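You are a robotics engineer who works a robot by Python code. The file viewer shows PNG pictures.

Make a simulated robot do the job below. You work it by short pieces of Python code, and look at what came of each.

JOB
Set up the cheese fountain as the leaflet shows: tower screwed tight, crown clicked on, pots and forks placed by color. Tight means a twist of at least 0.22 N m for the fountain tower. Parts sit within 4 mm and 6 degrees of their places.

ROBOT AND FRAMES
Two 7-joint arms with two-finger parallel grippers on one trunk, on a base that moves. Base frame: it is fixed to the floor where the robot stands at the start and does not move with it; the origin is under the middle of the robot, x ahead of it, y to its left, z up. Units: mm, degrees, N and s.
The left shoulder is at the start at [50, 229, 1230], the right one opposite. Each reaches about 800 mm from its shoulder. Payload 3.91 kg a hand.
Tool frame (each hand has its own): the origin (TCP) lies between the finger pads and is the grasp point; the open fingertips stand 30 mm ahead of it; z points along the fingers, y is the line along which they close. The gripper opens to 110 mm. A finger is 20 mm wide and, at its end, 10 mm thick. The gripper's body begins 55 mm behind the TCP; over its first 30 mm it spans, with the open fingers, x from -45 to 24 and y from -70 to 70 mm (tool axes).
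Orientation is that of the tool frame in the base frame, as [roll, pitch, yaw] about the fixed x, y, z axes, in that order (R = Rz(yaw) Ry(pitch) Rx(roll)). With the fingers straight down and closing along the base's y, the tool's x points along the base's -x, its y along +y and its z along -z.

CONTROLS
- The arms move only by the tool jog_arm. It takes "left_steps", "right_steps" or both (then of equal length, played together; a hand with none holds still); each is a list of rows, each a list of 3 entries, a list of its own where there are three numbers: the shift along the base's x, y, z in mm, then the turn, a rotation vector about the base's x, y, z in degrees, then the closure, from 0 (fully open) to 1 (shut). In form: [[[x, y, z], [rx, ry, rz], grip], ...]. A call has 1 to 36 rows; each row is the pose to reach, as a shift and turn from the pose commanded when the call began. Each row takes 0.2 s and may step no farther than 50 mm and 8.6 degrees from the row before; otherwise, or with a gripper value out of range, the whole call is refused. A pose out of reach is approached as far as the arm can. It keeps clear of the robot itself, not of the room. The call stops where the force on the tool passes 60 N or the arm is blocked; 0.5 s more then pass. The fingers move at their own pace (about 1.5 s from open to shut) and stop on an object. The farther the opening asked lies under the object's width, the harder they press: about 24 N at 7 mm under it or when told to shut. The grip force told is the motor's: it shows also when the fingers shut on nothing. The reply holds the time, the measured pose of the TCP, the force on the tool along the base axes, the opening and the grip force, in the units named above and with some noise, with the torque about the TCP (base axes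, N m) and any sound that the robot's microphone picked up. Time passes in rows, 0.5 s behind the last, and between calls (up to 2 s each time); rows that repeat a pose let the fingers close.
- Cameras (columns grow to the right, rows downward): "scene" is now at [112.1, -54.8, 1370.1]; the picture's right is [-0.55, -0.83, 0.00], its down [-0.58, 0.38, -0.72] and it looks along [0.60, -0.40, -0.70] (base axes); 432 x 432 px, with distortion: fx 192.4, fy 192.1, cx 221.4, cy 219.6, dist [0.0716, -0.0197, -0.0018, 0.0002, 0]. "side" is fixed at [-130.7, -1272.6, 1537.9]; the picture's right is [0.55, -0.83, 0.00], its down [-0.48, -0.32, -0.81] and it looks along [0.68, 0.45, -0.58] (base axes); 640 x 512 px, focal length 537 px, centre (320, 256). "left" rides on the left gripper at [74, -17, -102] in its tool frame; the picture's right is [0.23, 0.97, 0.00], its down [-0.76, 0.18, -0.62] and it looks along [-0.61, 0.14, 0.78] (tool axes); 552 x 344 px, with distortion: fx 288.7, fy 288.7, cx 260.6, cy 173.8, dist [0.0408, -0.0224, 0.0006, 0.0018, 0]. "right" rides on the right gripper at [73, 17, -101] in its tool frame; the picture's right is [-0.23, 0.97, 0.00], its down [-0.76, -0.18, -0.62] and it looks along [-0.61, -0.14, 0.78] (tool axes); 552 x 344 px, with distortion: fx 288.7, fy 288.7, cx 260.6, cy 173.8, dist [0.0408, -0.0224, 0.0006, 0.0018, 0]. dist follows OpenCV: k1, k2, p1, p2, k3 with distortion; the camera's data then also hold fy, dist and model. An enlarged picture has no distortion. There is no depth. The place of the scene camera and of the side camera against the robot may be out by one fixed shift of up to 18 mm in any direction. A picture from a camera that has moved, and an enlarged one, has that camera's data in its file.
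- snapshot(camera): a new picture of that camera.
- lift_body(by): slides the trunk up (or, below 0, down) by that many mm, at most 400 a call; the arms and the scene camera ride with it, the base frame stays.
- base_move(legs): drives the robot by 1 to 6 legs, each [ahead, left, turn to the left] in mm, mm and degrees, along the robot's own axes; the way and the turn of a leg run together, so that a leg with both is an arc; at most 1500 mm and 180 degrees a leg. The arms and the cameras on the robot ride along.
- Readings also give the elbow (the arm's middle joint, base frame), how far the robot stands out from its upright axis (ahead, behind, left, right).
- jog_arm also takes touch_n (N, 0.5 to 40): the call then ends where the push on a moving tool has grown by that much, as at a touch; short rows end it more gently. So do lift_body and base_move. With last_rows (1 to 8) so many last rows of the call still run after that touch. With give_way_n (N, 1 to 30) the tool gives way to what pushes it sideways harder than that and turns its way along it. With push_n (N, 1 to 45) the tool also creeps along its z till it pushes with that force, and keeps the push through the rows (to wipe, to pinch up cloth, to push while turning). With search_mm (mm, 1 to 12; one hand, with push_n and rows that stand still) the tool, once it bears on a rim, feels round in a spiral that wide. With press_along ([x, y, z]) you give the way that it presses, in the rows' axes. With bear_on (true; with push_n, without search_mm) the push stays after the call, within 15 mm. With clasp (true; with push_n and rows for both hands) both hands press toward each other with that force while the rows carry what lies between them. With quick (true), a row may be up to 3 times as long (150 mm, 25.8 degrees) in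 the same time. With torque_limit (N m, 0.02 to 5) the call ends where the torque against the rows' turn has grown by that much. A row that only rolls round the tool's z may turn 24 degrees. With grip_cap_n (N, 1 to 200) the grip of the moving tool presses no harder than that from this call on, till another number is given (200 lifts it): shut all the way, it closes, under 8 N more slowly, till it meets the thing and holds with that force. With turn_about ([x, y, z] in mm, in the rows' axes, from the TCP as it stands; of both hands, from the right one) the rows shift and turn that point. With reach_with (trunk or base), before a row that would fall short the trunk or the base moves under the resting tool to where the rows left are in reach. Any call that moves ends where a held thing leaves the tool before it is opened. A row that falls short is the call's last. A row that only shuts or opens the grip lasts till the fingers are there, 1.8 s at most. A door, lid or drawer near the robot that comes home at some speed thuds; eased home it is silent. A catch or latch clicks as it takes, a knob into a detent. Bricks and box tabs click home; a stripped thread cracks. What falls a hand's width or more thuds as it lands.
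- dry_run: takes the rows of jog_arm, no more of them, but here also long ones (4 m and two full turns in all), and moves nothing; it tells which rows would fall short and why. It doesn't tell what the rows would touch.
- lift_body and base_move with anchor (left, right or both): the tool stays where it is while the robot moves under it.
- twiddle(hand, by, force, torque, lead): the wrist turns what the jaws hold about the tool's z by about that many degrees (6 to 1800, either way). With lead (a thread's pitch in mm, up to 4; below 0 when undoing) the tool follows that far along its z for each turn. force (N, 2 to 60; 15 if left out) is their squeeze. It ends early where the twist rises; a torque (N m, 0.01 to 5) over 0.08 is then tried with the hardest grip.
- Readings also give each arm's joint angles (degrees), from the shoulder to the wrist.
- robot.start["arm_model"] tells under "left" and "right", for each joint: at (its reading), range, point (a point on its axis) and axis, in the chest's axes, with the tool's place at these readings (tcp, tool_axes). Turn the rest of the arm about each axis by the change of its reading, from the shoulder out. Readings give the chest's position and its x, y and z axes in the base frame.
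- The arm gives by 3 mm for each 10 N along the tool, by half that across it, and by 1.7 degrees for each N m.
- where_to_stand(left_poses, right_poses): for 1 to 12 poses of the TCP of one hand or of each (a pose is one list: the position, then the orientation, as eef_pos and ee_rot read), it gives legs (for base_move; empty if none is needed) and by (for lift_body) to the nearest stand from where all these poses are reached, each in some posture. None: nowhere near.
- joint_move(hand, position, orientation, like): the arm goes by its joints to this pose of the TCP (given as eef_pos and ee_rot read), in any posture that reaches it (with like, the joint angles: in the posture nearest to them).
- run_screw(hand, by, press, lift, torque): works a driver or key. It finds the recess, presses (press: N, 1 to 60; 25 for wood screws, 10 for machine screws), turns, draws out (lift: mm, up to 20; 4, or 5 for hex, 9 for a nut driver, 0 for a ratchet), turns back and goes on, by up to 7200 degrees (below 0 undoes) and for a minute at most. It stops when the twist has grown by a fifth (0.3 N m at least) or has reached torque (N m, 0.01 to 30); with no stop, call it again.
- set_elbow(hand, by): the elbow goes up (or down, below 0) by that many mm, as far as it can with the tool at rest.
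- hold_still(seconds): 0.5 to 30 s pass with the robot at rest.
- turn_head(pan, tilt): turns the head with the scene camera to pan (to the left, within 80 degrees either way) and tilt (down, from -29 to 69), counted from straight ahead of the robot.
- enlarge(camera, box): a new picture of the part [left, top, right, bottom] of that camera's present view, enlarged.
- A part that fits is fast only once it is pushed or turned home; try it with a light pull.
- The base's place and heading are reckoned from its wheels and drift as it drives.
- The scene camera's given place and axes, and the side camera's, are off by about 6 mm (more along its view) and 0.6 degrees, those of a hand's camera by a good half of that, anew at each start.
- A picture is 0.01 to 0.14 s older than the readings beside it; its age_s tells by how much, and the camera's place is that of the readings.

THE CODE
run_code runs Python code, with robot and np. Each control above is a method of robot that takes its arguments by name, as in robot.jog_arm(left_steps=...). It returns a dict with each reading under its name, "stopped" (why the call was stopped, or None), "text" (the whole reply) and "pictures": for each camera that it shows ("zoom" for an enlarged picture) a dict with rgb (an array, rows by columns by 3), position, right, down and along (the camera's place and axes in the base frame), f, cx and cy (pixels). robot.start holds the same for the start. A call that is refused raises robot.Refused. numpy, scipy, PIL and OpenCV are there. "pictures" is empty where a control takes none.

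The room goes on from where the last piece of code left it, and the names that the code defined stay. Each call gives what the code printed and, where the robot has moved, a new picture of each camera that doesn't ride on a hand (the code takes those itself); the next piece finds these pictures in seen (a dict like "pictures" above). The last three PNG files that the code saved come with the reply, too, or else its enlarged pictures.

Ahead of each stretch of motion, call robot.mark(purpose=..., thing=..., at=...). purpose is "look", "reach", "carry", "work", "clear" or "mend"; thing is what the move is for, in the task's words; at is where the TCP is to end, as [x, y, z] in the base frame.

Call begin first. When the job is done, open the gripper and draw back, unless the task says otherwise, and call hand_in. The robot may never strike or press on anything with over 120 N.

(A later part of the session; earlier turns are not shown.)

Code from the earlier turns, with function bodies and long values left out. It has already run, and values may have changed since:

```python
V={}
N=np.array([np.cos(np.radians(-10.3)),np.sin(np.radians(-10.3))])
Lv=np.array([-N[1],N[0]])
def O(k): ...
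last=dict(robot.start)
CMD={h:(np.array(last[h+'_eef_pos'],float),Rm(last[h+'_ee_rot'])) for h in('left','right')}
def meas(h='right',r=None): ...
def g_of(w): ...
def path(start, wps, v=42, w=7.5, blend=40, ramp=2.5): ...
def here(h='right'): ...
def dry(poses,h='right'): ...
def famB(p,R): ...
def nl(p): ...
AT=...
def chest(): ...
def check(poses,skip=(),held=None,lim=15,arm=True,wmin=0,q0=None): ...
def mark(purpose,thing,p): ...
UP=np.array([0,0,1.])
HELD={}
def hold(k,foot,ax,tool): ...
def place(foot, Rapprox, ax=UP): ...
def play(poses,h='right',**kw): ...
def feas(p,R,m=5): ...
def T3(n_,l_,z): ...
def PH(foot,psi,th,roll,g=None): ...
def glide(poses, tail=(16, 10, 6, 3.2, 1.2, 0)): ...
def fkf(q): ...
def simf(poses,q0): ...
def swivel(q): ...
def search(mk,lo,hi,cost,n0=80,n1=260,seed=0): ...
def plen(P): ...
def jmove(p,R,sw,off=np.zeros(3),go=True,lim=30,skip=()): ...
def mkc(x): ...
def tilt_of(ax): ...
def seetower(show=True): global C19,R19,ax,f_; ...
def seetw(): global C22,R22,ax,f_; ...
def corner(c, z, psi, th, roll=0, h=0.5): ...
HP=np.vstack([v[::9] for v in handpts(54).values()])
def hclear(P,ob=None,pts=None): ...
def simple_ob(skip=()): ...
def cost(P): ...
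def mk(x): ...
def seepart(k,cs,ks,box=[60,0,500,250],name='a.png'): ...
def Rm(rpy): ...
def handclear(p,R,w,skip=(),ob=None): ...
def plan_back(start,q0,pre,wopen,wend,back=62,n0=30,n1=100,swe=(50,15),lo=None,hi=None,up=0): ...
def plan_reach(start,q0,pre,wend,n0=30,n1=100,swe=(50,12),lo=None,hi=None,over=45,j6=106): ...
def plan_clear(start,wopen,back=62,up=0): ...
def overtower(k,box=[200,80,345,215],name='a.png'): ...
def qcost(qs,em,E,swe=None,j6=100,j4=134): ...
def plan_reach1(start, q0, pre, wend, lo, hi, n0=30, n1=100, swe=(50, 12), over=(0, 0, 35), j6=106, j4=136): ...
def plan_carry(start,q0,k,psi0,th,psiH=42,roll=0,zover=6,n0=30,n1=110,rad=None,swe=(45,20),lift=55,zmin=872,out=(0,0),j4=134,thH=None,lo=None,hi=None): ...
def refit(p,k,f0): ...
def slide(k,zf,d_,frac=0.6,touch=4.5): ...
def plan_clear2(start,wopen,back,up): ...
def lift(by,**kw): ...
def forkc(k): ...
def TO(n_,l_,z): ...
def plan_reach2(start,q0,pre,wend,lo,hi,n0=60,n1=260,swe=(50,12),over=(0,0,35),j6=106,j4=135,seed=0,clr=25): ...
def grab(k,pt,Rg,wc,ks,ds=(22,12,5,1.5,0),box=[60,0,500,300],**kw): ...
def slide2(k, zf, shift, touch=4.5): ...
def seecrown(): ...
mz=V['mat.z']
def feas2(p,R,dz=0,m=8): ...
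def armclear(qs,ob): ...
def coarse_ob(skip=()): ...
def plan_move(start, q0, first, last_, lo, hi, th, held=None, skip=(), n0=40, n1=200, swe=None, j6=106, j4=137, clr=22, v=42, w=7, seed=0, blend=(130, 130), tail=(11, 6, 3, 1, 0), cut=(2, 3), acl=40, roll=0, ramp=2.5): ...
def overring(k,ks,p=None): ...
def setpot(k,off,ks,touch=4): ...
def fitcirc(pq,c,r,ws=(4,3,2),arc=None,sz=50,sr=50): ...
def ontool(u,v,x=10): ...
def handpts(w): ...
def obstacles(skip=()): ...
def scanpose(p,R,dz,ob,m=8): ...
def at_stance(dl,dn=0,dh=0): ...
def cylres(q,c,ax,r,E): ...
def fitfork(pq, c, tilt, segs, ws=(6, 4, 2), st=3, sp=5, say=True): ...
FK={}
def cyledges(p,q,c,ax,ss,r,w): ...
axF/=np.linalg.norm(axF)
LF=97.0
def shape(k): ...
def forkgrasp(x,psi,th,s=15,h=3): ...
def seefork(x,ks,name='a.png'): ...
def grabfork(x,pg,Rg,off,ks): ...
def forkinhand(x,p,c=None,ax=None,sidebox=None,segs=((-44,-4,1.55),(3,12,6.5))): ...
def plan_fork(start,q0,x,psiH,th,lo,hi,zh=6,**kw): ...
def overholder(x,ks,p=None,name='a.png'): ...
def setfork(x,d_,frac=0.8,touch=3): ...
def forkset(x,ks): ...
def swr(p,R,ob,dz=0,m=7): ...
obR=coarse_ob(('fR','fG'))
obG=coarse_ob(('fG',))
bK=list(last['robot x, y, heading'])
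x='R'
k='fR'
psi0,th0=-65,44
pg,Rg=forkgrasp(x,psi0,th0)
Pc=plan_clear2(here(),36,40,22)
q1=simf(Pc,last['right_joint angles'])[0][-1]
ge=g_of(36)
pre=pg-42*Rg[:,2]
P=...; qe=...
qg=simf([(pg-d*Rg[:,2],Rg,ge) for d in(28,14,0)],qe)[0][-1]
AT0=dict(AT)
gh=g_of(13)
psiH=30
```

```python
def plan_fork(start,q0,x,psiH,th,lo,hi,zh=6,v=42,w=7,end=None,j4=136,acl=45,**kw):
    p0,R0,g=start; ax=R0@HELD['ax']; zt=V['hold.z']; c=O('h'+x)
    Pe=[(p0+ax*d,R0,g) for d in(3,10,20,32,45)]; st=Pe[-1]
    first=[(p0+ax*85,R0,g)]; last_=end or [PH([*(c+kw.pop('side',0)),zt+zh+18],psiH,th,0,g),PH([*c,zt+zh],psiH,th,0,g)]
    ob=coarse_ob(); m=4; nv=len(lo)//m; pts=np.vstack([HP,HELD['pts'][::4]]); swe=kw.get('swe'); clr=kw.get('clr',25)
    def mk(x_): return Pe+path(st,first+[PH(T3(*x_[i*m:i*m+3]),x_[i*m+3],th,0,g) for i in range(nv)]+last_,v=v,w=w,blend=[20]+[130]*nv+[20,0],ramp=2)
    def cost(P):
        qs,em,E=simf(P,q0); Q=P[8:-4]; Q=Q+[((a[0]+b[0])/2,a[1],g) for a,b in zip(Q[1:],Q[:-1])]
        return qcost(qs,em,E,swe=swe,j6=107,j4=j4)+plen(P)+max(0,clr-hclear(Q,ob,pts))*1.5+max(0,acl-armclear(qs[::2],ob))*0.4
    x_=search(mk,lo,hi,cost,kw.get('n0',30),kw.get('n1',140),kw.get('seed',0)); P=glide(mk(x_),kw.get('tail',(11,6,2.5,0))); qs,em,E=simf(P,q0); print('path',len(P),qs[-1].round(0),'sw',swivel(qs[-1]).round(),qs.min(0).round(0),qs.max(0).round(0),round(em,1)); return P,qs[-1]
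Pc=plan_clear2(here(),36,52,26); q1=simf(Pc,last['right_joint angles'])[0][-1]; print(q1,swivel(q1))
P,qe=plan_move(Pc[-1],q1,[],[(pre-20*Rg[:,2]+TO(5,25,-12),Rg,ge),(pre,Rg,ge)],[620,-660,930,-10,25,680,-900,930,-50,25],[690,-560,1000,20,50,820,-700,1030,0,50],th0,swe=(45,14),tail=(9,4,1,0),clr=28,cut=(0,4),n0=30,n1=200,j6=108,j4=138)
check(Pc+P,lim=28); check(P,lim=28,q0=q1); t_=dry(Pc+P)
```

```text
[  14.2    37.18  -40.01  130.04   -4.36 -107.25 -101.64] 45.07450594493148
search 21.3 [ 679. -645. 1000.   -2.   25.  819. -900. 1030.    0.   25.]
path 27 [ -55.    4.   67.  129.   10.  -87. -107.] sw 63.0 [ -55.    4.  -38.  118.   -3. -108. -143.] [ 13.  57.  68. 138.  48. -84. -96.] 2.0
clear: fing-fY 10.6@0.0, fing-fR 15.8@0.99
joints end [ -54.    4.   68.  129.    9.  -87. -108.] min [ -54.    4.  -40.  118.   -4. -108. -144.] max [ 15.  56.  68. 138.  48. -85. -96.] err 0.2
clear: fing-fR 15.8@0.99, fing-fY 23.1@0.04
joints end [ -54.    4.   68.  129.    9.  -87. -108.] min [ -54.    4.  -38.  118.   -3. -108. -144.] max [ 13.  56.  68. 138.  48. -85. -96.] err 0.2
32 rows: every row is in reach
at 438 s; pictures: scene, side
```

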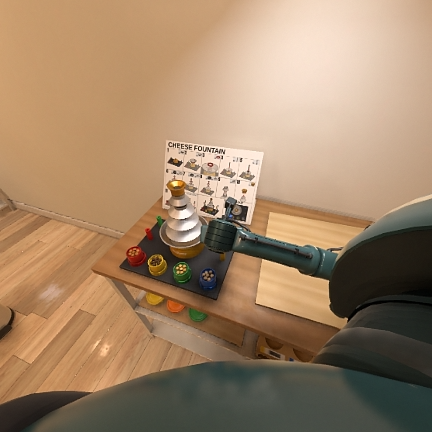

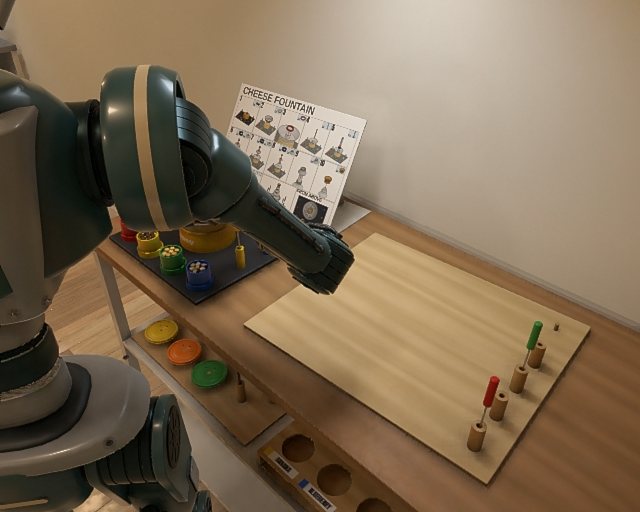

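```python
mark('clear','yellow fork',Pc[-1][0]); r=play(Pc)
mark('reach','red fork',pg); r=play(P)
Pk=seefork(x,['stB','stG','stY','stR']); F11=Pk
```

```text
t 440.0 stop: None | eef_pos=[515.7, -584.8, 983.3] ee_rot=[-179.7, -42.2, 6.6] wrist_force=[0.3, 0.1, -0.3] ft_torque=[0.0, 0.01, 0.01] width=36.1 grip_force=0.1 joint angles=[14.6, 37.0, -40.4, 130.1, -4.4, -107.9, -101.2] elbow=[431.8, -881.7, 1030.3] chest z 1273.7 
t 445.6 stop: None | eef_pos=[431.7, -1143.7, 980.7] ee_rot=[178.1, -42.4, -73.0] wrist_force=[-0.4, -0.3, -0.2] ft_torque=[0.03, 0.03, -0.02] width=36.1 grip_force=0.0 joint angles=[-51.0, 1.9, 69.0, 129.5, 7.8, -88.4, -111.3] elbow=[104.8, -996.1, 1073.4] chest z 1274.3 
tool [  432.19 -1142.53   980.71] minus cmd [-0.62  0.7  -0.01] [-0.02  0.23 -0.37]
located: off [ 0.02 -0.09  0.47  0.01  0.1   0.07] sd [0.14 0.18 0.25 0.07 0.05 0.03] res 0.28 n 363 tool [  432.21 -1142.61   981.18]
located-cmd [-0.6   0.62  0.46] [-0.02  0.33 -0.29] read-cmd [-1.12 -0.47 -0.02]
at 446 s; pictures: scene, side, a.png
```

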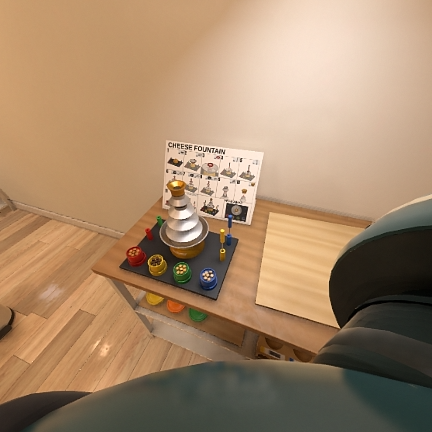

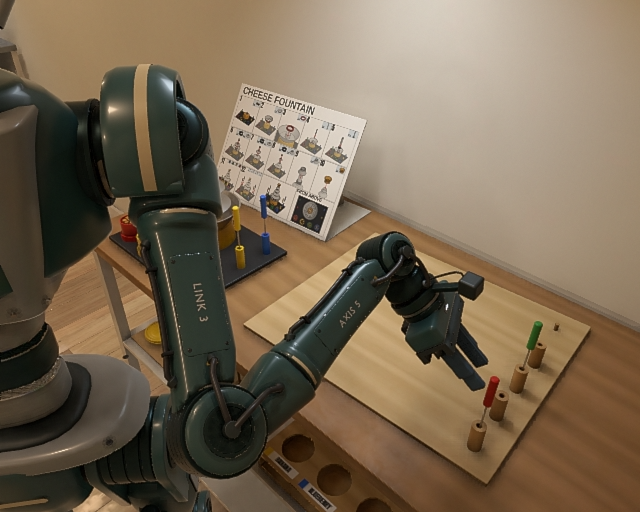

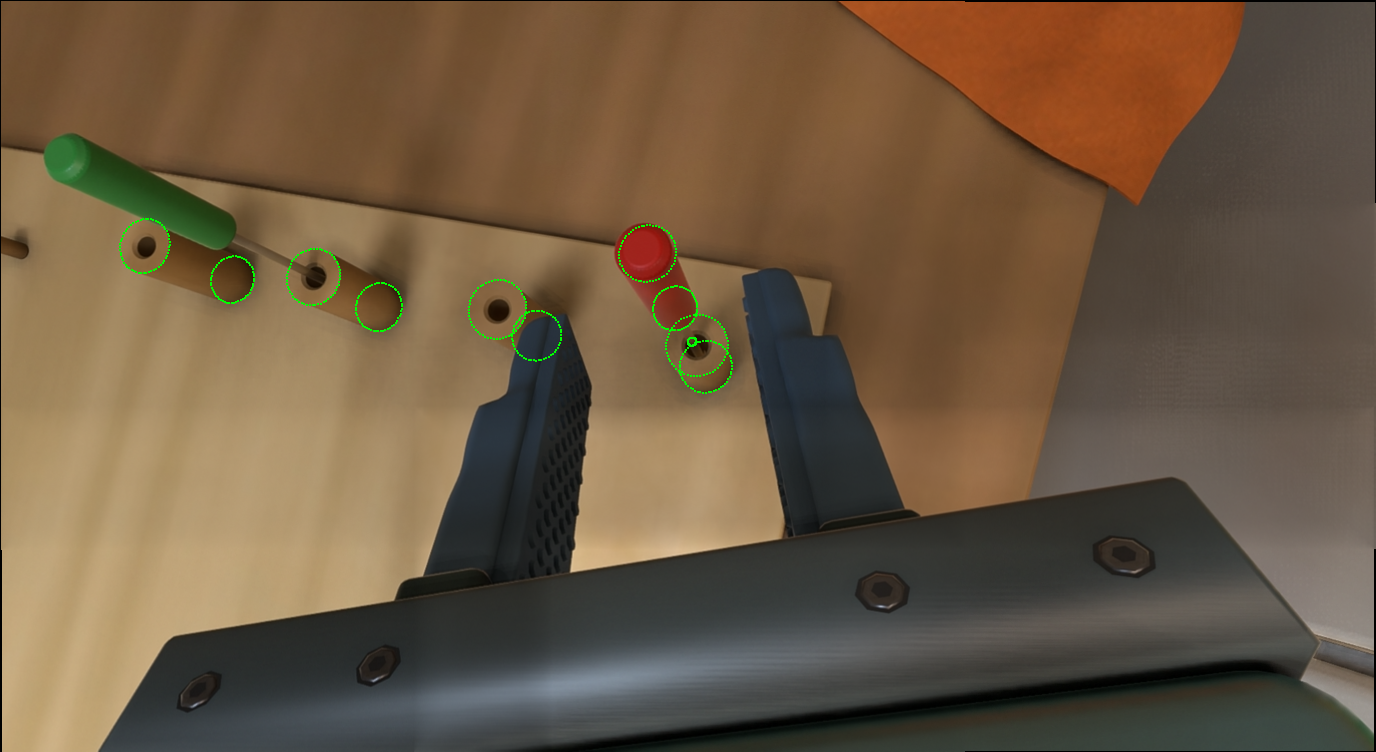

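```python
Pg=grabfork(x,pg,Rg,np.array([-0.8,0.4,0.3]),['stB','stG','stY'])
cF,aF=forkinhand(x,Pg)
hold(k,cF-LF*aF,aF,Pg['tool']); print(HELD['foot'],HELD['ax'])
P,qe=plan_fork(here(),last['right_joint angles'],x,psiH,th0,[690,-850,840,-45,555,-520,885,10,535,-330,885,15],[830,-620,920,30,620,-400,930,55,590,-220,940,45],side=-14*N-6*Lv,n0=50,n1=260,v=44,w=7.5,clr=32,j4=138)
check(P[5:],held=HELD['pts'],lim=34,wmin=12,q0=simf(P[:5],last['right_joint angles'])[0][-1]); t_=dry(P)
```

```text
t 447.7 stop: None | eef_pos=[440.2, -1170.2, 949.5] ee_rot=[178.1, -42.4, -73.0] wrist_force=[0.2, 0.2, -0.1] ft_torque=[0.03, 0.0, 0.01] width=11.8 grip_force=20.9 joint angles=[-49.4, 3.1, 68.4, 120.9, 6.8, -81.5, -112.3] elbow=[112.8, -995.5, 1067.3] chest z 1274.0 
tool [  440.64 -1169.85   948.36] minus cmd [ 0.56  0.84 -1.42] [ 0.07  0.34 -0.44]
located: off [ 0.22 -0.51  0.92 -0.01  0.03  0.07] sd [0.15 0.17 0.39 0.07 0.06 0.04] res 0.34 n 259 tool [  440.87 -1170.36   949.27]
located-cmd [ 0.79  0.32 -0.5 ]
fork moved [ 0.61 -0.01  0.25  0.55] res 0.22 pads [ 0.01 -0.05]
[-89.58   0.18 108.1 ] [ 0.7  -0.   -0.72]
search 26.1 [ 785. -686.  840.  -17.  594. -441.  898.   33.  553. -290.  897.   43.]
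path 35 [  51.   -2.  -36.   60.   -9.  -78. -124.] sw 27.0 [ -53.   -2.  -40.   60.   -9. -107. -130.] [  51.   36.   78.  138.   17.  -78. -109.] 1.2
clear: held-hR 5.1@0.99, held-standR 6.3@0.0, held-bowl 31.7@0.84, held-fY 32.9@0.61
joints end [  51.   -2.  -36.   60.  -10.  -78. -125.] min [ -53.   -2.  -40.   60.  -10. -107. -131.] max [  51.   36.   78.  138.   17.  -78. -109.] err 0.2
35 rows: every row is in reach
at 448 s; pictures: scene, side, a.png
```

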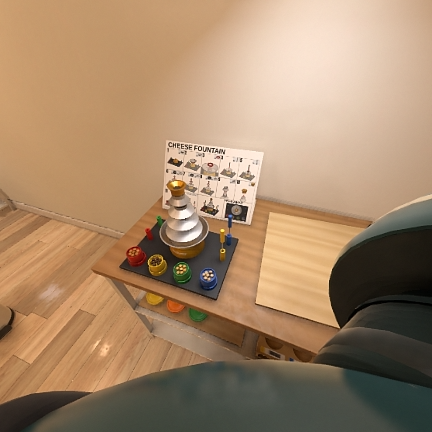

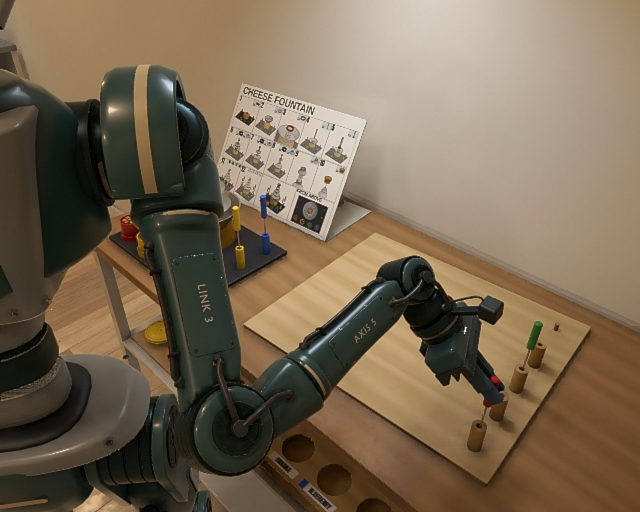

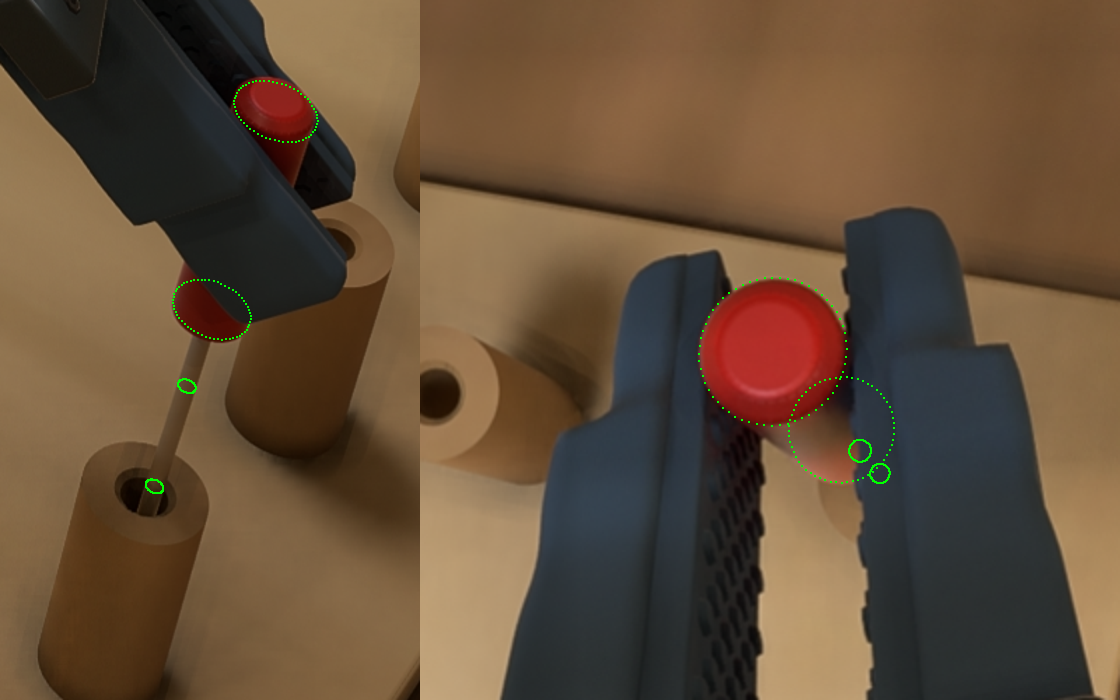

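```python
print(len(P), x, k)
print(here())
```

```text
35 R fR
(array([  440.08, -1170.69,   949.78]), array([[ 0.22, -0.96,  0.17],
       [-0.7 , -0.28, -0.65],
       [ 0.68,  0.02, -0.74]]), 0.9636363636363636)
at 448 s; pictures: none, as the robot has not moved
```

```python
mark('carry','red fork',place([*O('hR'),814],P[-1][1])[0]); r=play(P); Pq,d_=overholder('R',['b2','hG'])
```

```text
t 455.0 stop: None | eef_pos=[612.8, -285.9, 1009.5] ee_rot=[179.5, -44.2, 21.2] wrist_force=[0.4, 0.1, 0.3] ft_torque=[-0.01, -0.02, 0.0] width=11.8 grip_force=19.6 joint angles=[50.4, -3.6, -33.9, 59.6, -11.7, -78.3, -125.9] elbow=[412.2, -614.8, 1089.9] chest z 1274.2 
tool [ 613.1  -285.73 1009.87] minus cmd [ 0.37 -1.15  0.29] [-0.38 -0.03 -0.12]
located: off [ 0.22 -0.98 -0.93 -0.04  0.01  0.04] sd [0.22 0.21 0.42 0.07 0.08 0.05] res 0.16 n 120 tool [ 613.32 -286.72 1008.94]
tip-hole [ 0.65 -3.18  5.33] tilt [-0.42 -0.02] loc-cmd [ 0.6  -2.13 -0.64] read-cmd [ 0.08 -1.32 -0.08]
scene off [ 0.01 -0.03  0.06  0.   -0.   -0.  ] res 0.15
scene: tip off model by [ 0.02 -0.03 -0.  ] 0.04 68
tip-hole [ 0.67 -3.21  5.33]
at 455 s; pictures: scene, side, a.png
```

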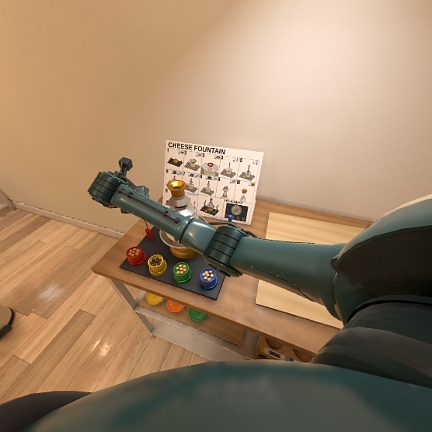

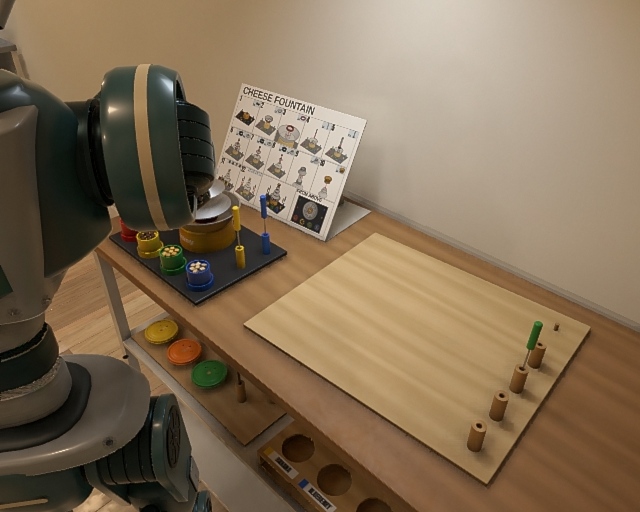

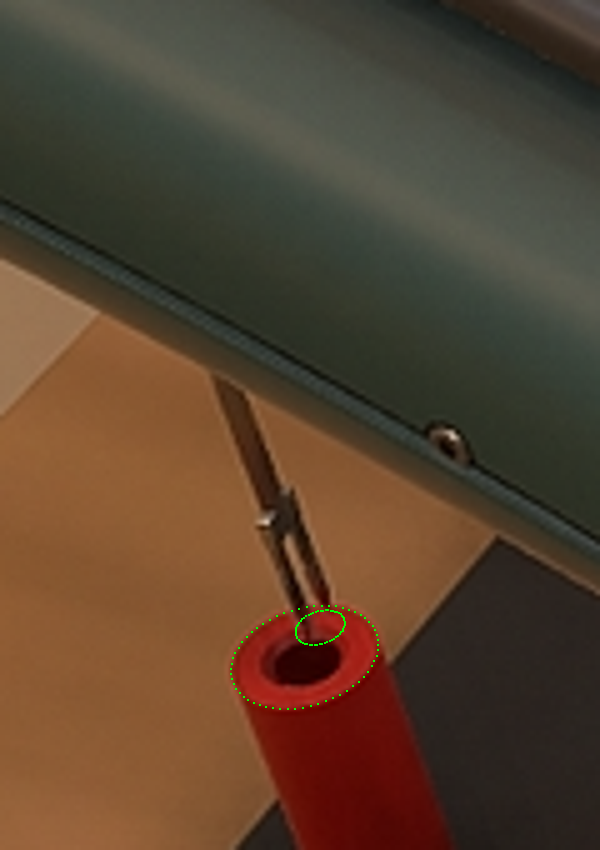

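```python
setfork('R',d_,frac=0.87); Pq=forkset('R',['b2','hG'])
```

```text
t 458.6 stop: stopped in row 11 (right hand): the force on the tool changed by as much as was asked; the commanded pose now lies on the row's line, as far along as the tool got | eef_pos=[611.6, -281.1, 954.6] ee_rot=[179.6, -44.2, 21.3] wrist_force=[0.5, -0.4, 1.2] ft_torque=[-0.03, -0.05, -0.03] width=11.8 grip_force=19.9 joint angles=[48.7, -4.9, -35.8, 51.0, -13.7, -69.9, -121.2] elbow=[399.3, -616.6, 1082.2] chest z 1274.1 
  off by [-0.54  0.7   3.34] 0.42
tip read [-0.81  2.5   0.84]
tool [ 612.32 -280.49  953.59] minus cmd [ 0.19  1.31 -1.01] [-0.44 -0.26 -0.25]
located: off [-0.74 -1.74 -0.33 -0.03  0.04  0.11] sd [0.16 0.15 0.32 0.07 0.08 0.05] res 0.15 n 108 tool [ 611.59 -282.22  953.25]
tip seen [-0.59  1.19 -0.49] loc-cmd [-0.55 -0.43 -1.35]
at 459 s; pictures: scene, side, a.png
```

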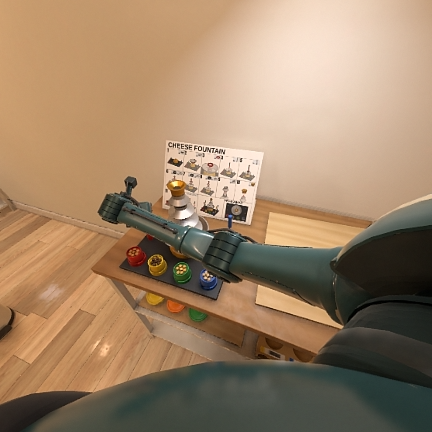

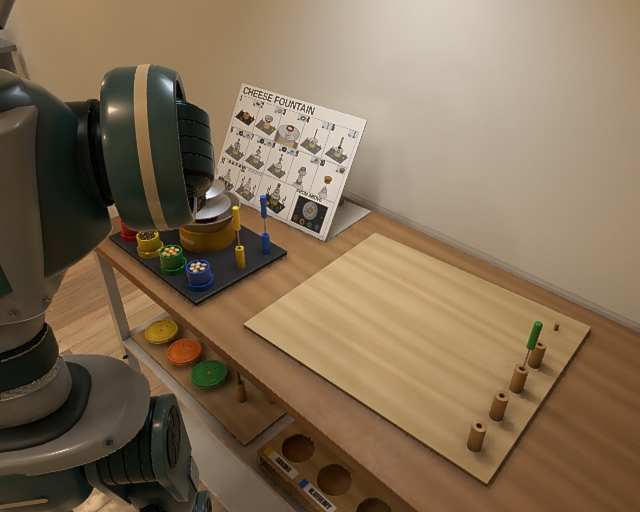

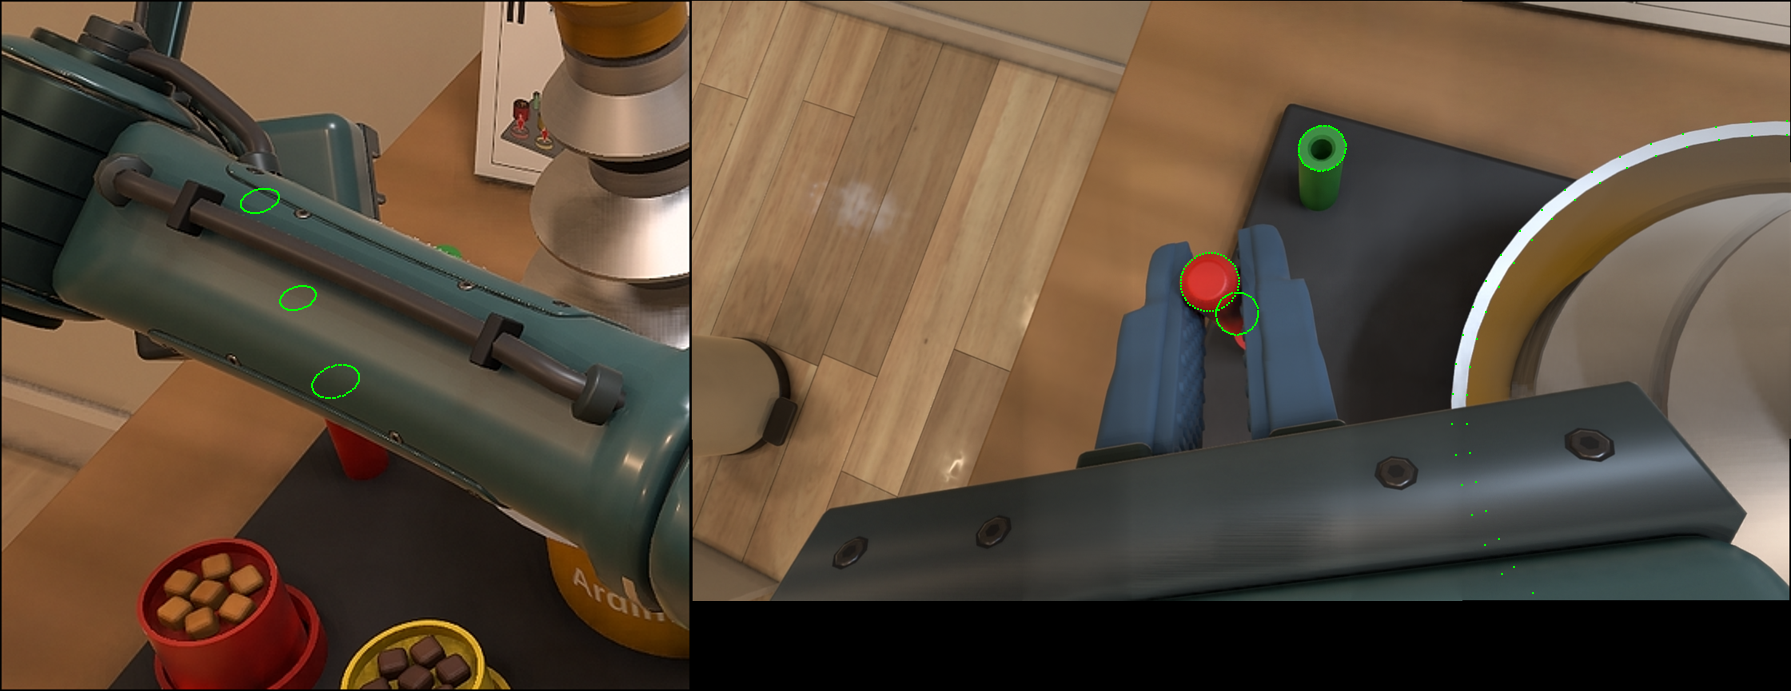

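```python
AT['fR']=np.r_[O('hR'),mz]
HELD_R=dict(HELD); bK=list(last['robot x, y, heading']); ATG=AT['fG'].copy()
def nomhold(th,s,psi=-60):
    pg,Rg=forkgrasp('G',psi,th,s=s); c,ax=FK['G']; hold('fG',c-LF*ax,ax,(pg,Rg)); return pg,Rg
for th,s in((28,19),(32,19),(36,22)):
    nomhold(th,s)
    for dl in(130,180,230):
        at_stance(dl)
        for psi in(-25,-10,5):
            p,R,g=PH([*O('hG'),mz],psi,th,0,g_of(12))
            c,Rz=chest(); rs=[r for r in famB(Rz.T@(p-c),Rz.T@R) if r[3]>5]
            ob=coarse_ob()
            print(th,s,dl,psi,handclear(p,R,36,skip=('hG',)),'d',round(feas2(p,R)[0]),[(r[0],int(armclear([r[1]],ob))) for r in rs if r[0] in(-10,0,10,20,30,40,50,60,80,100)])
last['robot x, y, heading']=bK; HELD.update(HELD_R); AT['fG']=ATG
```

```text
28 19 130 -25 [('fR', (31.8, 'bump')), ('bowl', (53.0, 'fing'))] d 582 [(-10, 57), (0, 50), (10, 41), (20, 33), (30, 27), (40, 24), (50, 23), (60, 25), (80, 36), (100, 51)]
28 19 130 -10 [('fR', (31.8, 'bump')), ('small', (53.6, 'rail'))] d 559 [(-10, 49), (0, 40), (10, 32), (20, 25), (30, 19), (40, 13), (50, 11), (60, 14), (80, 26), (100, 41)]
28 19 130 5 [('fR', (31.8, 'bump')), ('small', (41.4, 'rail'))] d 539 [(-10, 40), (0, 31), (10, 21), (20, 13), (30, 6), (40, 1), (50, 0), (60, 3), (80, 16), (100, 34)]
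28 19 180 -25 [('fR', (31.8, 'bump')), ('bowl', (53.0, 'fing'))] d 540 [(-10, 62), (0, 51), (10, 37), (20, 23), (30, 11), (40, 3), (50, 0), (60, 2), (80, 23), (100, 48)]
28 19 180 -10 [('fR', (31.8, 'bump')), ('small', (53.6, 'rail'))] d 518 [(-10, 55), (0, 43), (10, 32), (20, 22), (30, 10), (40, 0), (50, -5), (60, -2), (80, 19), (100, 40)]
28 19 180 5 [('fR', (31.8, 'bump')), ('small', (41.4, 'rail'))] d 499 [(-10, 47), (0, 35), (10, 23), (20, 11), (30, 1), (40, -5), (50, -8), (60, -5), (80, 12), (100, 35)]
28 19 230 -25 [('fR', (31.8, 'bump')), ('bowl', (53.0, 'fing'))] d 501 [(-10, 70), (0, 57), (10, 42), (20, 24), (30, 8), (40, -5), (50, -13), (60, -9), (80, 18), (100, 48)]
28 19 230 -10 [('fR', (31.8, 'bump')), ('small', (53.6, 'rail'))] d 479 [(-10, 63), (0, 50), (10, 37), (20, 24), (30, 9), (40, -5), (50, -14), (60, -11), (80, 16), (100, 40)]
28 19 230 5 [('fR', (31.8, 'bump')), ('small', (41.4, 'rail'))] d 460 [(-10, 53), (0, 41), (10, 27), (20, 14), (30, 1), (40, -7), (50, -12), (60, -10), (80, 9), (100, 36)]
32 19 130 -25 [('fR', (26.5, 'bump')), ('bowl', (53.0, 'fing'))] d 583 [(-10, 65), (0, 57), (10, 48), (20, 40), (30, 34), (40, 29), (50, 27), (60, 28), (80, 36), (100, 52)]
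32 19 130 -10 [('fR', (26.5, 'bump')), ('small', (53.5, 'rail'))] d 557 [(-10, 57), (0, 48), (10, 40), (20, 32), (30, 25), (40, 18), (50, 14), (60, 14), (80, 26), (100, 40)]
32 19 130 5 [('fR', (26.5, 'bump')), ('small', (40.0, 'rail'))] d 533 [(-10, 49), (0, 39), (10, 29), (20, 19), (30, 11), (40, 5), (50, 2), (60, 2), (80, 13), (100, 31)]
32 19 180 -25 [('fR', (26.5, 'bump')), ('bowl', (53.0, 'fing'))] d 541 [(-10, 71), (0, 61), (10, 46), (20, 32), (30, 19), (40, 9), (50, 3), (60, 4), (80, 21), (100, 48)]
32 19 180 -10 [('fR', (26.5, 'bump')), ('small', (53.5, 'rail'))] d 515 [(-10, 64), (0, 53), (10, 41), (20, 30), (30, 18), (40, 6), (50, -1), (60, -1), (80, 17), (100, 38)]
32 19 180 5 [('fR', (26.5, 'bump')), ('small', (40.0, 'rail'))] d 493 [(-10, 54), (0, 44), (10, 32), (20, 20), (30, 8), (40, 0), (50, -5), (60, -5), (80, 8), (100, 31)]
32 19 230 -25 [('fR', (26.5, 'bump')), ('bowl', (53.0, 'fing'))] d 500 [(-10, 79), (0, 67), (10, 50), (20, 33), (30, 17), (40, 2), (50, -8), (60, -8), (80, 15), (100, 49)]
32 19 230 -10 [('fR', (26.5, 'bump')), ('small', (53.5, 'rail'))] d 475 [(-10, 72), (0, 59), (10, 46), (20, 33), (30, 18), (40, 2), (50, -9), (60, -11), (80, 12), (100, 38)]
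32 19 230 5 [('fR', (26.5, 'bump')), ('small', (40.0, 'rail'))] d 454 [(-10, 58), (0, 50), (10, 36), (20, 23), (30, 10), (40, -1), (50, -8), (60, -10), (80, 5), (100, 31)]
36 22 130 -25 [('fR', (24.4, 'bump')), ('bowl', (54.7, 'fing'))] d 584 [(-10, 74), (0, 65), (10, 56), (20, 48), (30, 41), (40, 36), (50, 33), (60, 33), (80, 39), (100, 54)]
36 22 130 -10 [('fR', (23.9, 'bump')), ('small', (54.3, 'rail'))] d 554 [(-10, 66), (0, 57), (10, 48), (20, 40), (30, 32), (40, 23), (50, 18), (60, 17), (80, 27), (100, 42)]
36 22 130 5 [('fR', (23.9, 'bump')), ('small', (39.2, 'rail'))] d 528 [(-10, 57), (0, 48), (10, 38), (20, 28), (30, 18), (40, 11), (50, 6), (60, 5), (80, 13), (100, 30)]
36 22 180 -25 [('fR', (24.4, 'bump')), ('bowl', (54.7, 'fing'))] d 541 [(-10, 80), (0, 69), (10, 55), (20, 41), (30, 27), (40, 16), (50, 9), (60, 8), (80, 22), (100, 47)]
36 22 180 -10 [('fR', (23.9, 'bump')), ('small', (54.3, 'rail'))] d 512 [(-10, 73), (0, 62), (10, 50), (20, 39), (30, 26), (40, 13), (50, 3), (60, 0), (80, 16), (100, 39)]
36 22 180 5 [('fR', (23.9, 'bump')), ('small', (39.2, 'rail'))] d 487 [(-10, 60), (0, 53), (10, 41), (20, 28), (30, 17), (40, 7), (50, 0), (60, -2), (80, 7), (100, 29)]
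36 22 230 -25 [('fR', (24.4, 'bump')), ('bowl', (54.7, 'fing'))] d 500 [(-10, 88), (0, 75), (10, 58), (20, 42), (50, -1), (60, -5), (80, 13), (100, 47)]
36 22 230 -10 [('fR', (23.9, 'bump')), ('small', (54.3, 'rail'))] d 472 [(-10, 82), (0, 68), (10, 55), (20, 41), (30, 26), (40, 10), (50, -3), (60, -9), (80, 10), (100, 38)]
36 22 230 5 [('fR', (23.9, 'bump')), ('small', (39.2, 'rail'))] d 447 [(-10, 65), (0, 57), (10, 45), (20, 32), (30, 18), (40, 6), (50, -2), (60, -6), (80, 4), (100, 29)]
at 459 s; pictures: none, as the robot has not moved
```

```python
for th,s in((35,21),(39,23)):
    nomhold(th,s)
    for dl in(70,100,130):
        at_stance(dl)
        for psi in(-45,-35,-25,-15):
            p,R,g=PH([*O('hG'),mz],psi,th,0,g_of(12))
            c,Rz=chest(); rs=[r for r in famB(Rz.T@(p-c),Rz.T@R) if r[3]>5]
            ob=coarse_ob(); p2=p+UP*75
            print(th,s,dl,psi,handclear(p,R,36,skip=('hG',)),'d',round(feas2(p,R)[0]),round(feas2(p2,R)[0]),[(r[0],int(armclear([r[1]],ob))) for r in rs if r[0] in(0,20,30,40,50,60,80)], [r[1].round(0) for r in rs if r[0]==20])
last['robot x, y, heading']=bK; HELD.update(HELD_R); AT['fG']=ATG
print(swivel(np.array(last['right_joint angles'])))
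```

```text
35 21 70 -45 [('fR', (27.7, 'fing')), ('bowl', (55.7, 'fing'))] d 674 660 [] []
35 21 70 -35 [('fR', (26.5, 'bump')), ('bowl', (54.4, 'fing'))] d 655 641 [] []
35 21 70 -25 [('fR', (24.6, 'bump')), ('bowl', (54.1, 'fing'))] d 636 621 [] []
35 21 70 -15 [('fR', (24.3, 'bump')), ('bowl', (54.6, 'fing'))] d 616 602 [] []
35 21 100 -45 [('fR', (27.7, 'fing')), ('bowl', (55.7, 'fing'))] d 648 634 [] []
35 21 100 -35 [('fR', (26.5, 'bump')), ('bowl', (54.4, 'fing'))] d 629 614 [] []
35 21 100 -25 [('fR', (24.6, 'bump')), ('bowl', (54.1, 'fing'))] d 609 594 [(0, 72), (20, 70), (30, 68), (40, 68), (50, 67), (60, 67), (80, 68)] [array([ 67.,  -8., -24.,  17., -16., -86., -84.])]
35 21 100 -15 [('fR', (24.3, 'bump')), ('bowl', (54.6, 'fing'))] d 590 575 [(0, 59), (20, 49), (30, 45), (40, 41), (50, 39), (60, 38), (80, 44)] [array([ 57.,  -3., -25.,  38., -16., -90., -95.])]
35 21 130 -45 [('fR', (27.7, 'fing')), ('bowl', (55.7, 'fing'))] d 622 607 [] []
35 21 130 -35 [('fR', (26.5, 'bump')), ('bowl', (54.4, 'fing'))] d 603 588 [(0, 68), (20, 59), (30, 56), (40, 54), (50, 53), (60, 53), (80, 56)] [array([ 63.,  -4., -24.,  27., -15., -95., -79.])]
35 21 130 -25 [('fR', (24.6, 'bump')), ('bowl', (54.1, 'fing'))] d 583 568 [(0, 63), (20, 46), (30, 39), (40, 34), (50, 31), (60, 31), (80, 39)] [array([ 55.,  -1., -24.,  42., -16., -97., -89.])]
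35 21 130 -15 [('fR', (24.3, 'bump')), ('bowl', (54.6, 'fing'))] d 564 548 [(0, 58), (20, 42), (30, 32), (40, 25), (50, 20), (60, 19), (80, 29)] [array([ 50.,   1., -24.,  53., -16., -96., -98.])]
39 23 70 -45 [('fR', (25.6, 'fing')), ('bowl', (56.8, 'fing'))] d 680 666 [] []
39 23 70 -35 [('fR', (24.9, 'bump')), ('bowl', (55.6, 'fing'))] d 659 644 [] []
39 23 70 -25 [('fR', (21.9, 'bump')), ('bowl', (55.2, 'fing'))] d 637 623 [] []
39 23 70 -15 [('fR', (20.7, 'bump')), ('bowl', (55.8, 'fing'))] d 616 601 [] []
39 23 100 -45 [('fR', (25.6, 'fing')), ('bowl', (56.8, 'fing'))] d 653 639 [] []
39 23 100 -35 [('fR', (24.9, 'bump')), ('bowl', (55.6, 'fing'))] d 632 617 [] []
39 23 100 -25 [('fR', (21.9, 'bump')), ('bowl', (55.2, 'fing'))] d 611 595 [] []
39 23 100 -15 [('fR', (20.7, 'bump')), ('bowl', (55.8, 'fing'))] d 590 573 [(0, 66), (20, 56), (30, 51), (40, 46), (50, 43), (60, 42), (80, 46)] [array([ 56.,  -4., -26.,  38., -20., -90., -94.])]
39 23 130 -45 [('fR', (25.6, 'fing')), ('bowl', (56.8, 'fing'))] d 627 612 [] []
39 23 130 -35 [('fR', (24.9, 'bump')), ('bowl', (55.6, 'fing'))] d 606 591 [(0, 77), (20, 70), (30, 67), (40, 65), (50, 64), (60, 64), (80, 66)] [array([ 64.,  -6., -24.,  22., -19., -94., -77.])]
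39 23 130 -25 [('fR', (21.9, 'bump')), ('bowl', (55.2, 'fing'))] d 585 569 [(0, 71), (20, 54), (30, 47), (40, 41), (50, 38), (60, 37), (80, 42)] [array([ 55.,  -2., -25.,  41., -20., -97., -87.])]
39 23 130 -15 [('fR', (20.7, 'bump')), ('bowl', (55.8, 'fing'))] d 564 547 [(0, 67), (20, 49), (30, 39), (40, 31), (50, 25), (60, 23), (80, 30)] [array([ 49.,   0., -25.,  53., -20., -95., -97.])]
24.58959018141298
at 459 s; pictures: none, as the robot has not moved
```

```python
for psi in(-45,-55,-65,-75):
    pg,Rg=forkgrasp('G',psi,36,s=21); print(psi,feas(pg,Rg),handclear(pg,Rg,30,skip=('fG','standG')))
CMD['right']=(CMD['right'][0]+np.array([0.4,-0.7,0]),CMD['right'][1])
print(CMD['right'][0],meas()[0])
for Pc in (plan_clear2(here(),36,52,26),plan_clear(here(),36,back=58)):
    q1=check(Pc,skip=(),lim=25); print(handclear(Pc[-1][0],Pc[-1][1],36))
```

```text
-45 d 434 sw 10..75 at 50: [ -40.   27.   72.   97.   23.  -78. -136.] ez 1063 [('standB', (78.9, 'fing')), ('standY', (87.3, 'fing'))]
-55 d 439 sw -5..75 at 50: [ -38.   29.   70.   96.   18.  -83. -125.] ez 1064 [('standB', (77.2, 'fing')), ('standY', (84.9, 'fing'))]
-65 d 447 sw -20..80 at 50: [ -37.   32.   67.   93.   15.  -88. -115.] ez 1067 [('standB', (76.1, 'fing')), ('standY', (83.1, 'fing'))]
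-75 d 460 sw -20..80 at 50: [ -35.   35.   65.   90.   13.  -94. -106.] ez 1070 [('standB', (75.5, 'fing')), ('standY', (81.7, 'fing'))]
[ 612.54 -282.5   954.6 ] [ 611.6 -281.1  954.6]
clear: fing-fR 9.3@0.0
joints end [  42.   -3.  -37.   70.  -15.  -82. -122.] min [  42.   -4.  -37.   52.  -15.  -82. -122.] max [  48.   -3.  -36.   70.  -13.  -69. -122.] err 0.2
[('fR', (31.5, 'fing')), ('cap', (51.0, 'rail'))]
clear: fing-fR 9.3@0.0
joints end [  44.   -3.  -36.   69.  -14.  -82. -124.] min [  44.   -4.  -36.   52.  -14.  -82. -124.] max [  48.   -3.  -36.   69.  -13.  -69. -122.] err 0.2
[('fR', (28.4, 'fing')), ('cap', (51.2, 'rail'))]
at 459 s; pictures: none, as the robot has not moved
```

```python
CMD['right']=(np.array([611.9,-281.9,954.2]),CMD['right'][1])
Pc=plan_clear2(here(),36,52,26); q1=check(Pc)
pg,Rg=forkgrasp('G',-55,36,s=21); g=g_of(36); pre=pg-42*Rg[:,2]
print(nl(Pc[-1][0][:2]),Pc[-1][0][2],nl(pre[:2]),pre[2])
best=None
for seed in (0,1):
    Pr,qe=plan_move(Pc[-1],q1,[],[(pre-25*Rg[:,2],Rg,g),(pre,Rg,g)],[530,-330,980,-10,35, 540,-620,980,-40,25],[610,-230,1060,40,55, 680,-480,1080,10,50],36,swe=(35,15),clr=28,seed=seed,tail=(11,6,2.5,0),acl=45,cut=(1,3))
    check([Pc[-1]]+Pr,q0=q1,lim=35)
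    if best is None or len(Pr)<len(best): best=Pr
    print([ (np.round(nl(p[:2])).astype(int).tolist(),int(p[2])) for p,_,_ in Pr[::2]])
Pr=best
```

```text
clear: fing-fR 8.5@0.0
joints end [  42.   -3.  -37.   70.  -15.  -82. -122.] min [  42.   -4.  -37.   52.  -15.  -82. -122.] max [  48.   -3.  -36.   70.  -13.  -69. -121.] err 0.2
[ 614.92 -199.8 ] 980.2 [  766.58 -1054.52] 991.9775049507334
search 28.4 [ 538. -254. 1032.   40.   52.  680. -498. 1012.   10.   47.]
path 28 [ -38.   28.   72.  104.   18.  -91. -125.] sw 48.0 [ -39.   -2.  -43.   73.  -20. -106. -126.] [  41.   33.   73.  140.   19.  -83. -114.] 0.8
clear: fing-fG 17.5@0.99, fing-fY 23.9@0.39, fing-small 30.5@0.27, fing-fR 31.5@0.0
joints end [ -38.   28.   72.  104.   18.  -91. -126.] min [ -38.   -3.  -43.   70.  -20. -106. -126.] max [  42.   32.   73.  140.   19.  -82. -114.] err 0.2
[([609, -204], 984), ([565, -237], 1013), ([562, -294], 1028), ([603, -365], 1022), ([642, -437], 1017), ([672, -512], 1013), ([692, -590], 1012), ([705, -671], 1012), ([717, -752], 1012), ([729, -834], 1012), ([740, -915], 1012), ([752, -996], 1012), ([763, -1049], 1000), ([766, -1053], 994)]
search 27.1 [ 555. -330. 1019.   37.   45.  680. -480. 1013.   10.   50.]
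path 27 [ -39.   28.   72.  104.   19.  -91. -125.] sw 49.0 [ -40.   -2.  -39.   73.  -18. -106. -128.] [  41.   33.   73.  140.   20.  -83. -112.] 0.9
clear: fing-fG 17.5@0.99, fing-fY 23.9@0.35, fing-fR 31.5@0.0
joints end [ -39.   28.   72.  104.   18.  -91. -125.] min [ -39.   -3.  -39.   70.  -18. -106. -128.] max [  42.   33.   73.  140.   19.  -82. -112.] err 0.2
[([612, -207], 982), ([585, -264], 999), ([575, -334], 1014), ([613, -400], 1016), ([659, -467], 1014), ([687, -542], 1013), ([700, -624], 1012), ([712, -707], 1012), ([723, -789], 1012), ([735, -872], 1012), ([746, -954], 1012), ([758, -1034], 1012), ([765, -1052], 996), ([767, -1055], 991)]
at 459 s; pictures: none, as the robot has not moved
```

```python
dry(Pc+Pr); print([j['range'] for j in robot.start['arm_model']['right']['joints']] if 'joints' in robot.start['arm_model']['right'] else robot.start['arm_model']['right'])
qs,em,E=simf(Pr,q1); print(qs[:,3].round(0),qs[:,5].round(0))
```

```text
32 rows: every row is in reach
{'at': [-11.31, 101.4, 25.2, 115.38, -73.91, 97.26, -149.98], 'range': [[-66.0, 170.0], [-23.0, 147.0], [-147.0, 147.0], [2.0, 144.0], [-164.0, 164.0], [-115.0, 115.0], [-172.0, 172.0]], 'point': [[50.0, -164.6, 0.0], [50.0, -229.0, 0.0], [53.6, -320.2, 18.0], [81.4, -531.2, 64.8], [172.9, -500.6, 82.4], [348.1, -399.3, 108.2], [348.1, -399.3, 53.2]], 'axis': [[0.0, -1.0, 0.0], [-0.9806, 0.0, 0.196], [0.0388, -0.9803, 0.1939], [-0.2437, 0.1789, 0.9532], [0.859, 0.4962, 0.1265], [-0.5002, 0.8659, 0.0004], [-0.0001, 0.0004, -1.0]], 'slides': [False, False, False, False, False, False, False], 'tcp': [348.1, -399.3, -81.8], 'tool_axes': [[-1.0, 0.0001, 0.0001], [0.0001, 1.0, 0.0004], [-0.0001, 0.0004, -1.0]]}
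[ 73.  82.  94. 104. 112. 118. 121. 123. 125. 128. 131. 134. 137. 139. 140. 140. 139. 136. 133. 129. 123. 117. 110. 106. 105. 105. 104.] [ -83.  -86.  -91.  -96.  -99. -101. -102. -103. -104. -104. -105. -106. -106. -105. -104. -102. -101.  -99.  -98.  -97.  -97.  -96.  -95.  -93.  -92.  -91.
  -91.]
at 459 s; pictures: scene, side
```

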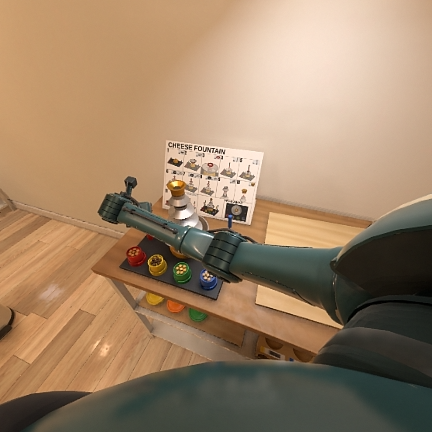

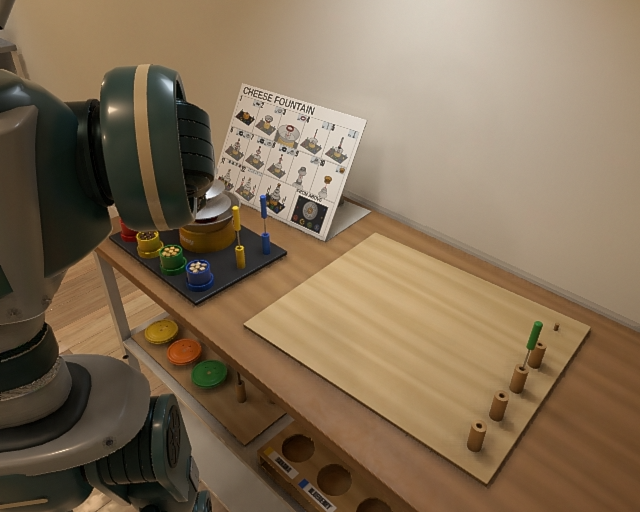

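```python
mark('clear','red fork',Pc[-1][0]); r=play(Pc)
if not r['stopped']:
    mark('reach','green fork',pg); r=play(Pr); Pq=seefork('G',['stB','stY'])
```

```text
t 460.5 stop: None | eef_pos=[563.3, -302.2, 978.9] ee_rot=[-179.7, -44.3, 20.7] wrist_force=[0.1, 0.4, -0.4] ft_torque=[0.02, 0.03, -0.03] width=35.9 grip_force=0.0 joint angles=[41.9, -3.0, -37.5, 69.7, -15.1, -81.8, -121.5] elbow=[388.8, -638.6, 1055.5] chest z 1274.2 
t 466.2 stop: None | eef_pos=[580.2, -1170.0, 992.3] ee_rot=[178.6, -34.4, -63.3] wrist_force=[0.9, -0.3, -0.9] ft_torque=[0.0, 0.0, 0.03] width=35.9 grip_force=0.1 joint angles=[-38.7, 27.8, 72.3, 104.7, 18.3, -91.2, -125.1] elbow=[246.6, -1040.4, 1063.7] chest z 1274.1 
tool [  580.66 -1169.23   989.08] minus cmd [ 0.42 -0.63 -2.9 ] [-0.09  0.31 -0.13]
located: off [ 0.54 -0.55  2.19 -0.01  0.01  0.06] sd [0.22 0.19 0.22 0.07 0.07 0.04] res 0.15 n 150 tool [  581.21 -1169.78   991.27]
located-cmd [ 0.96 -1.18 -0.71] [-0.1   0.31 -0.07] read-cmd [-0.04 -1.39  0.32]
at 466 s; pictures: scene, side, a.png
```

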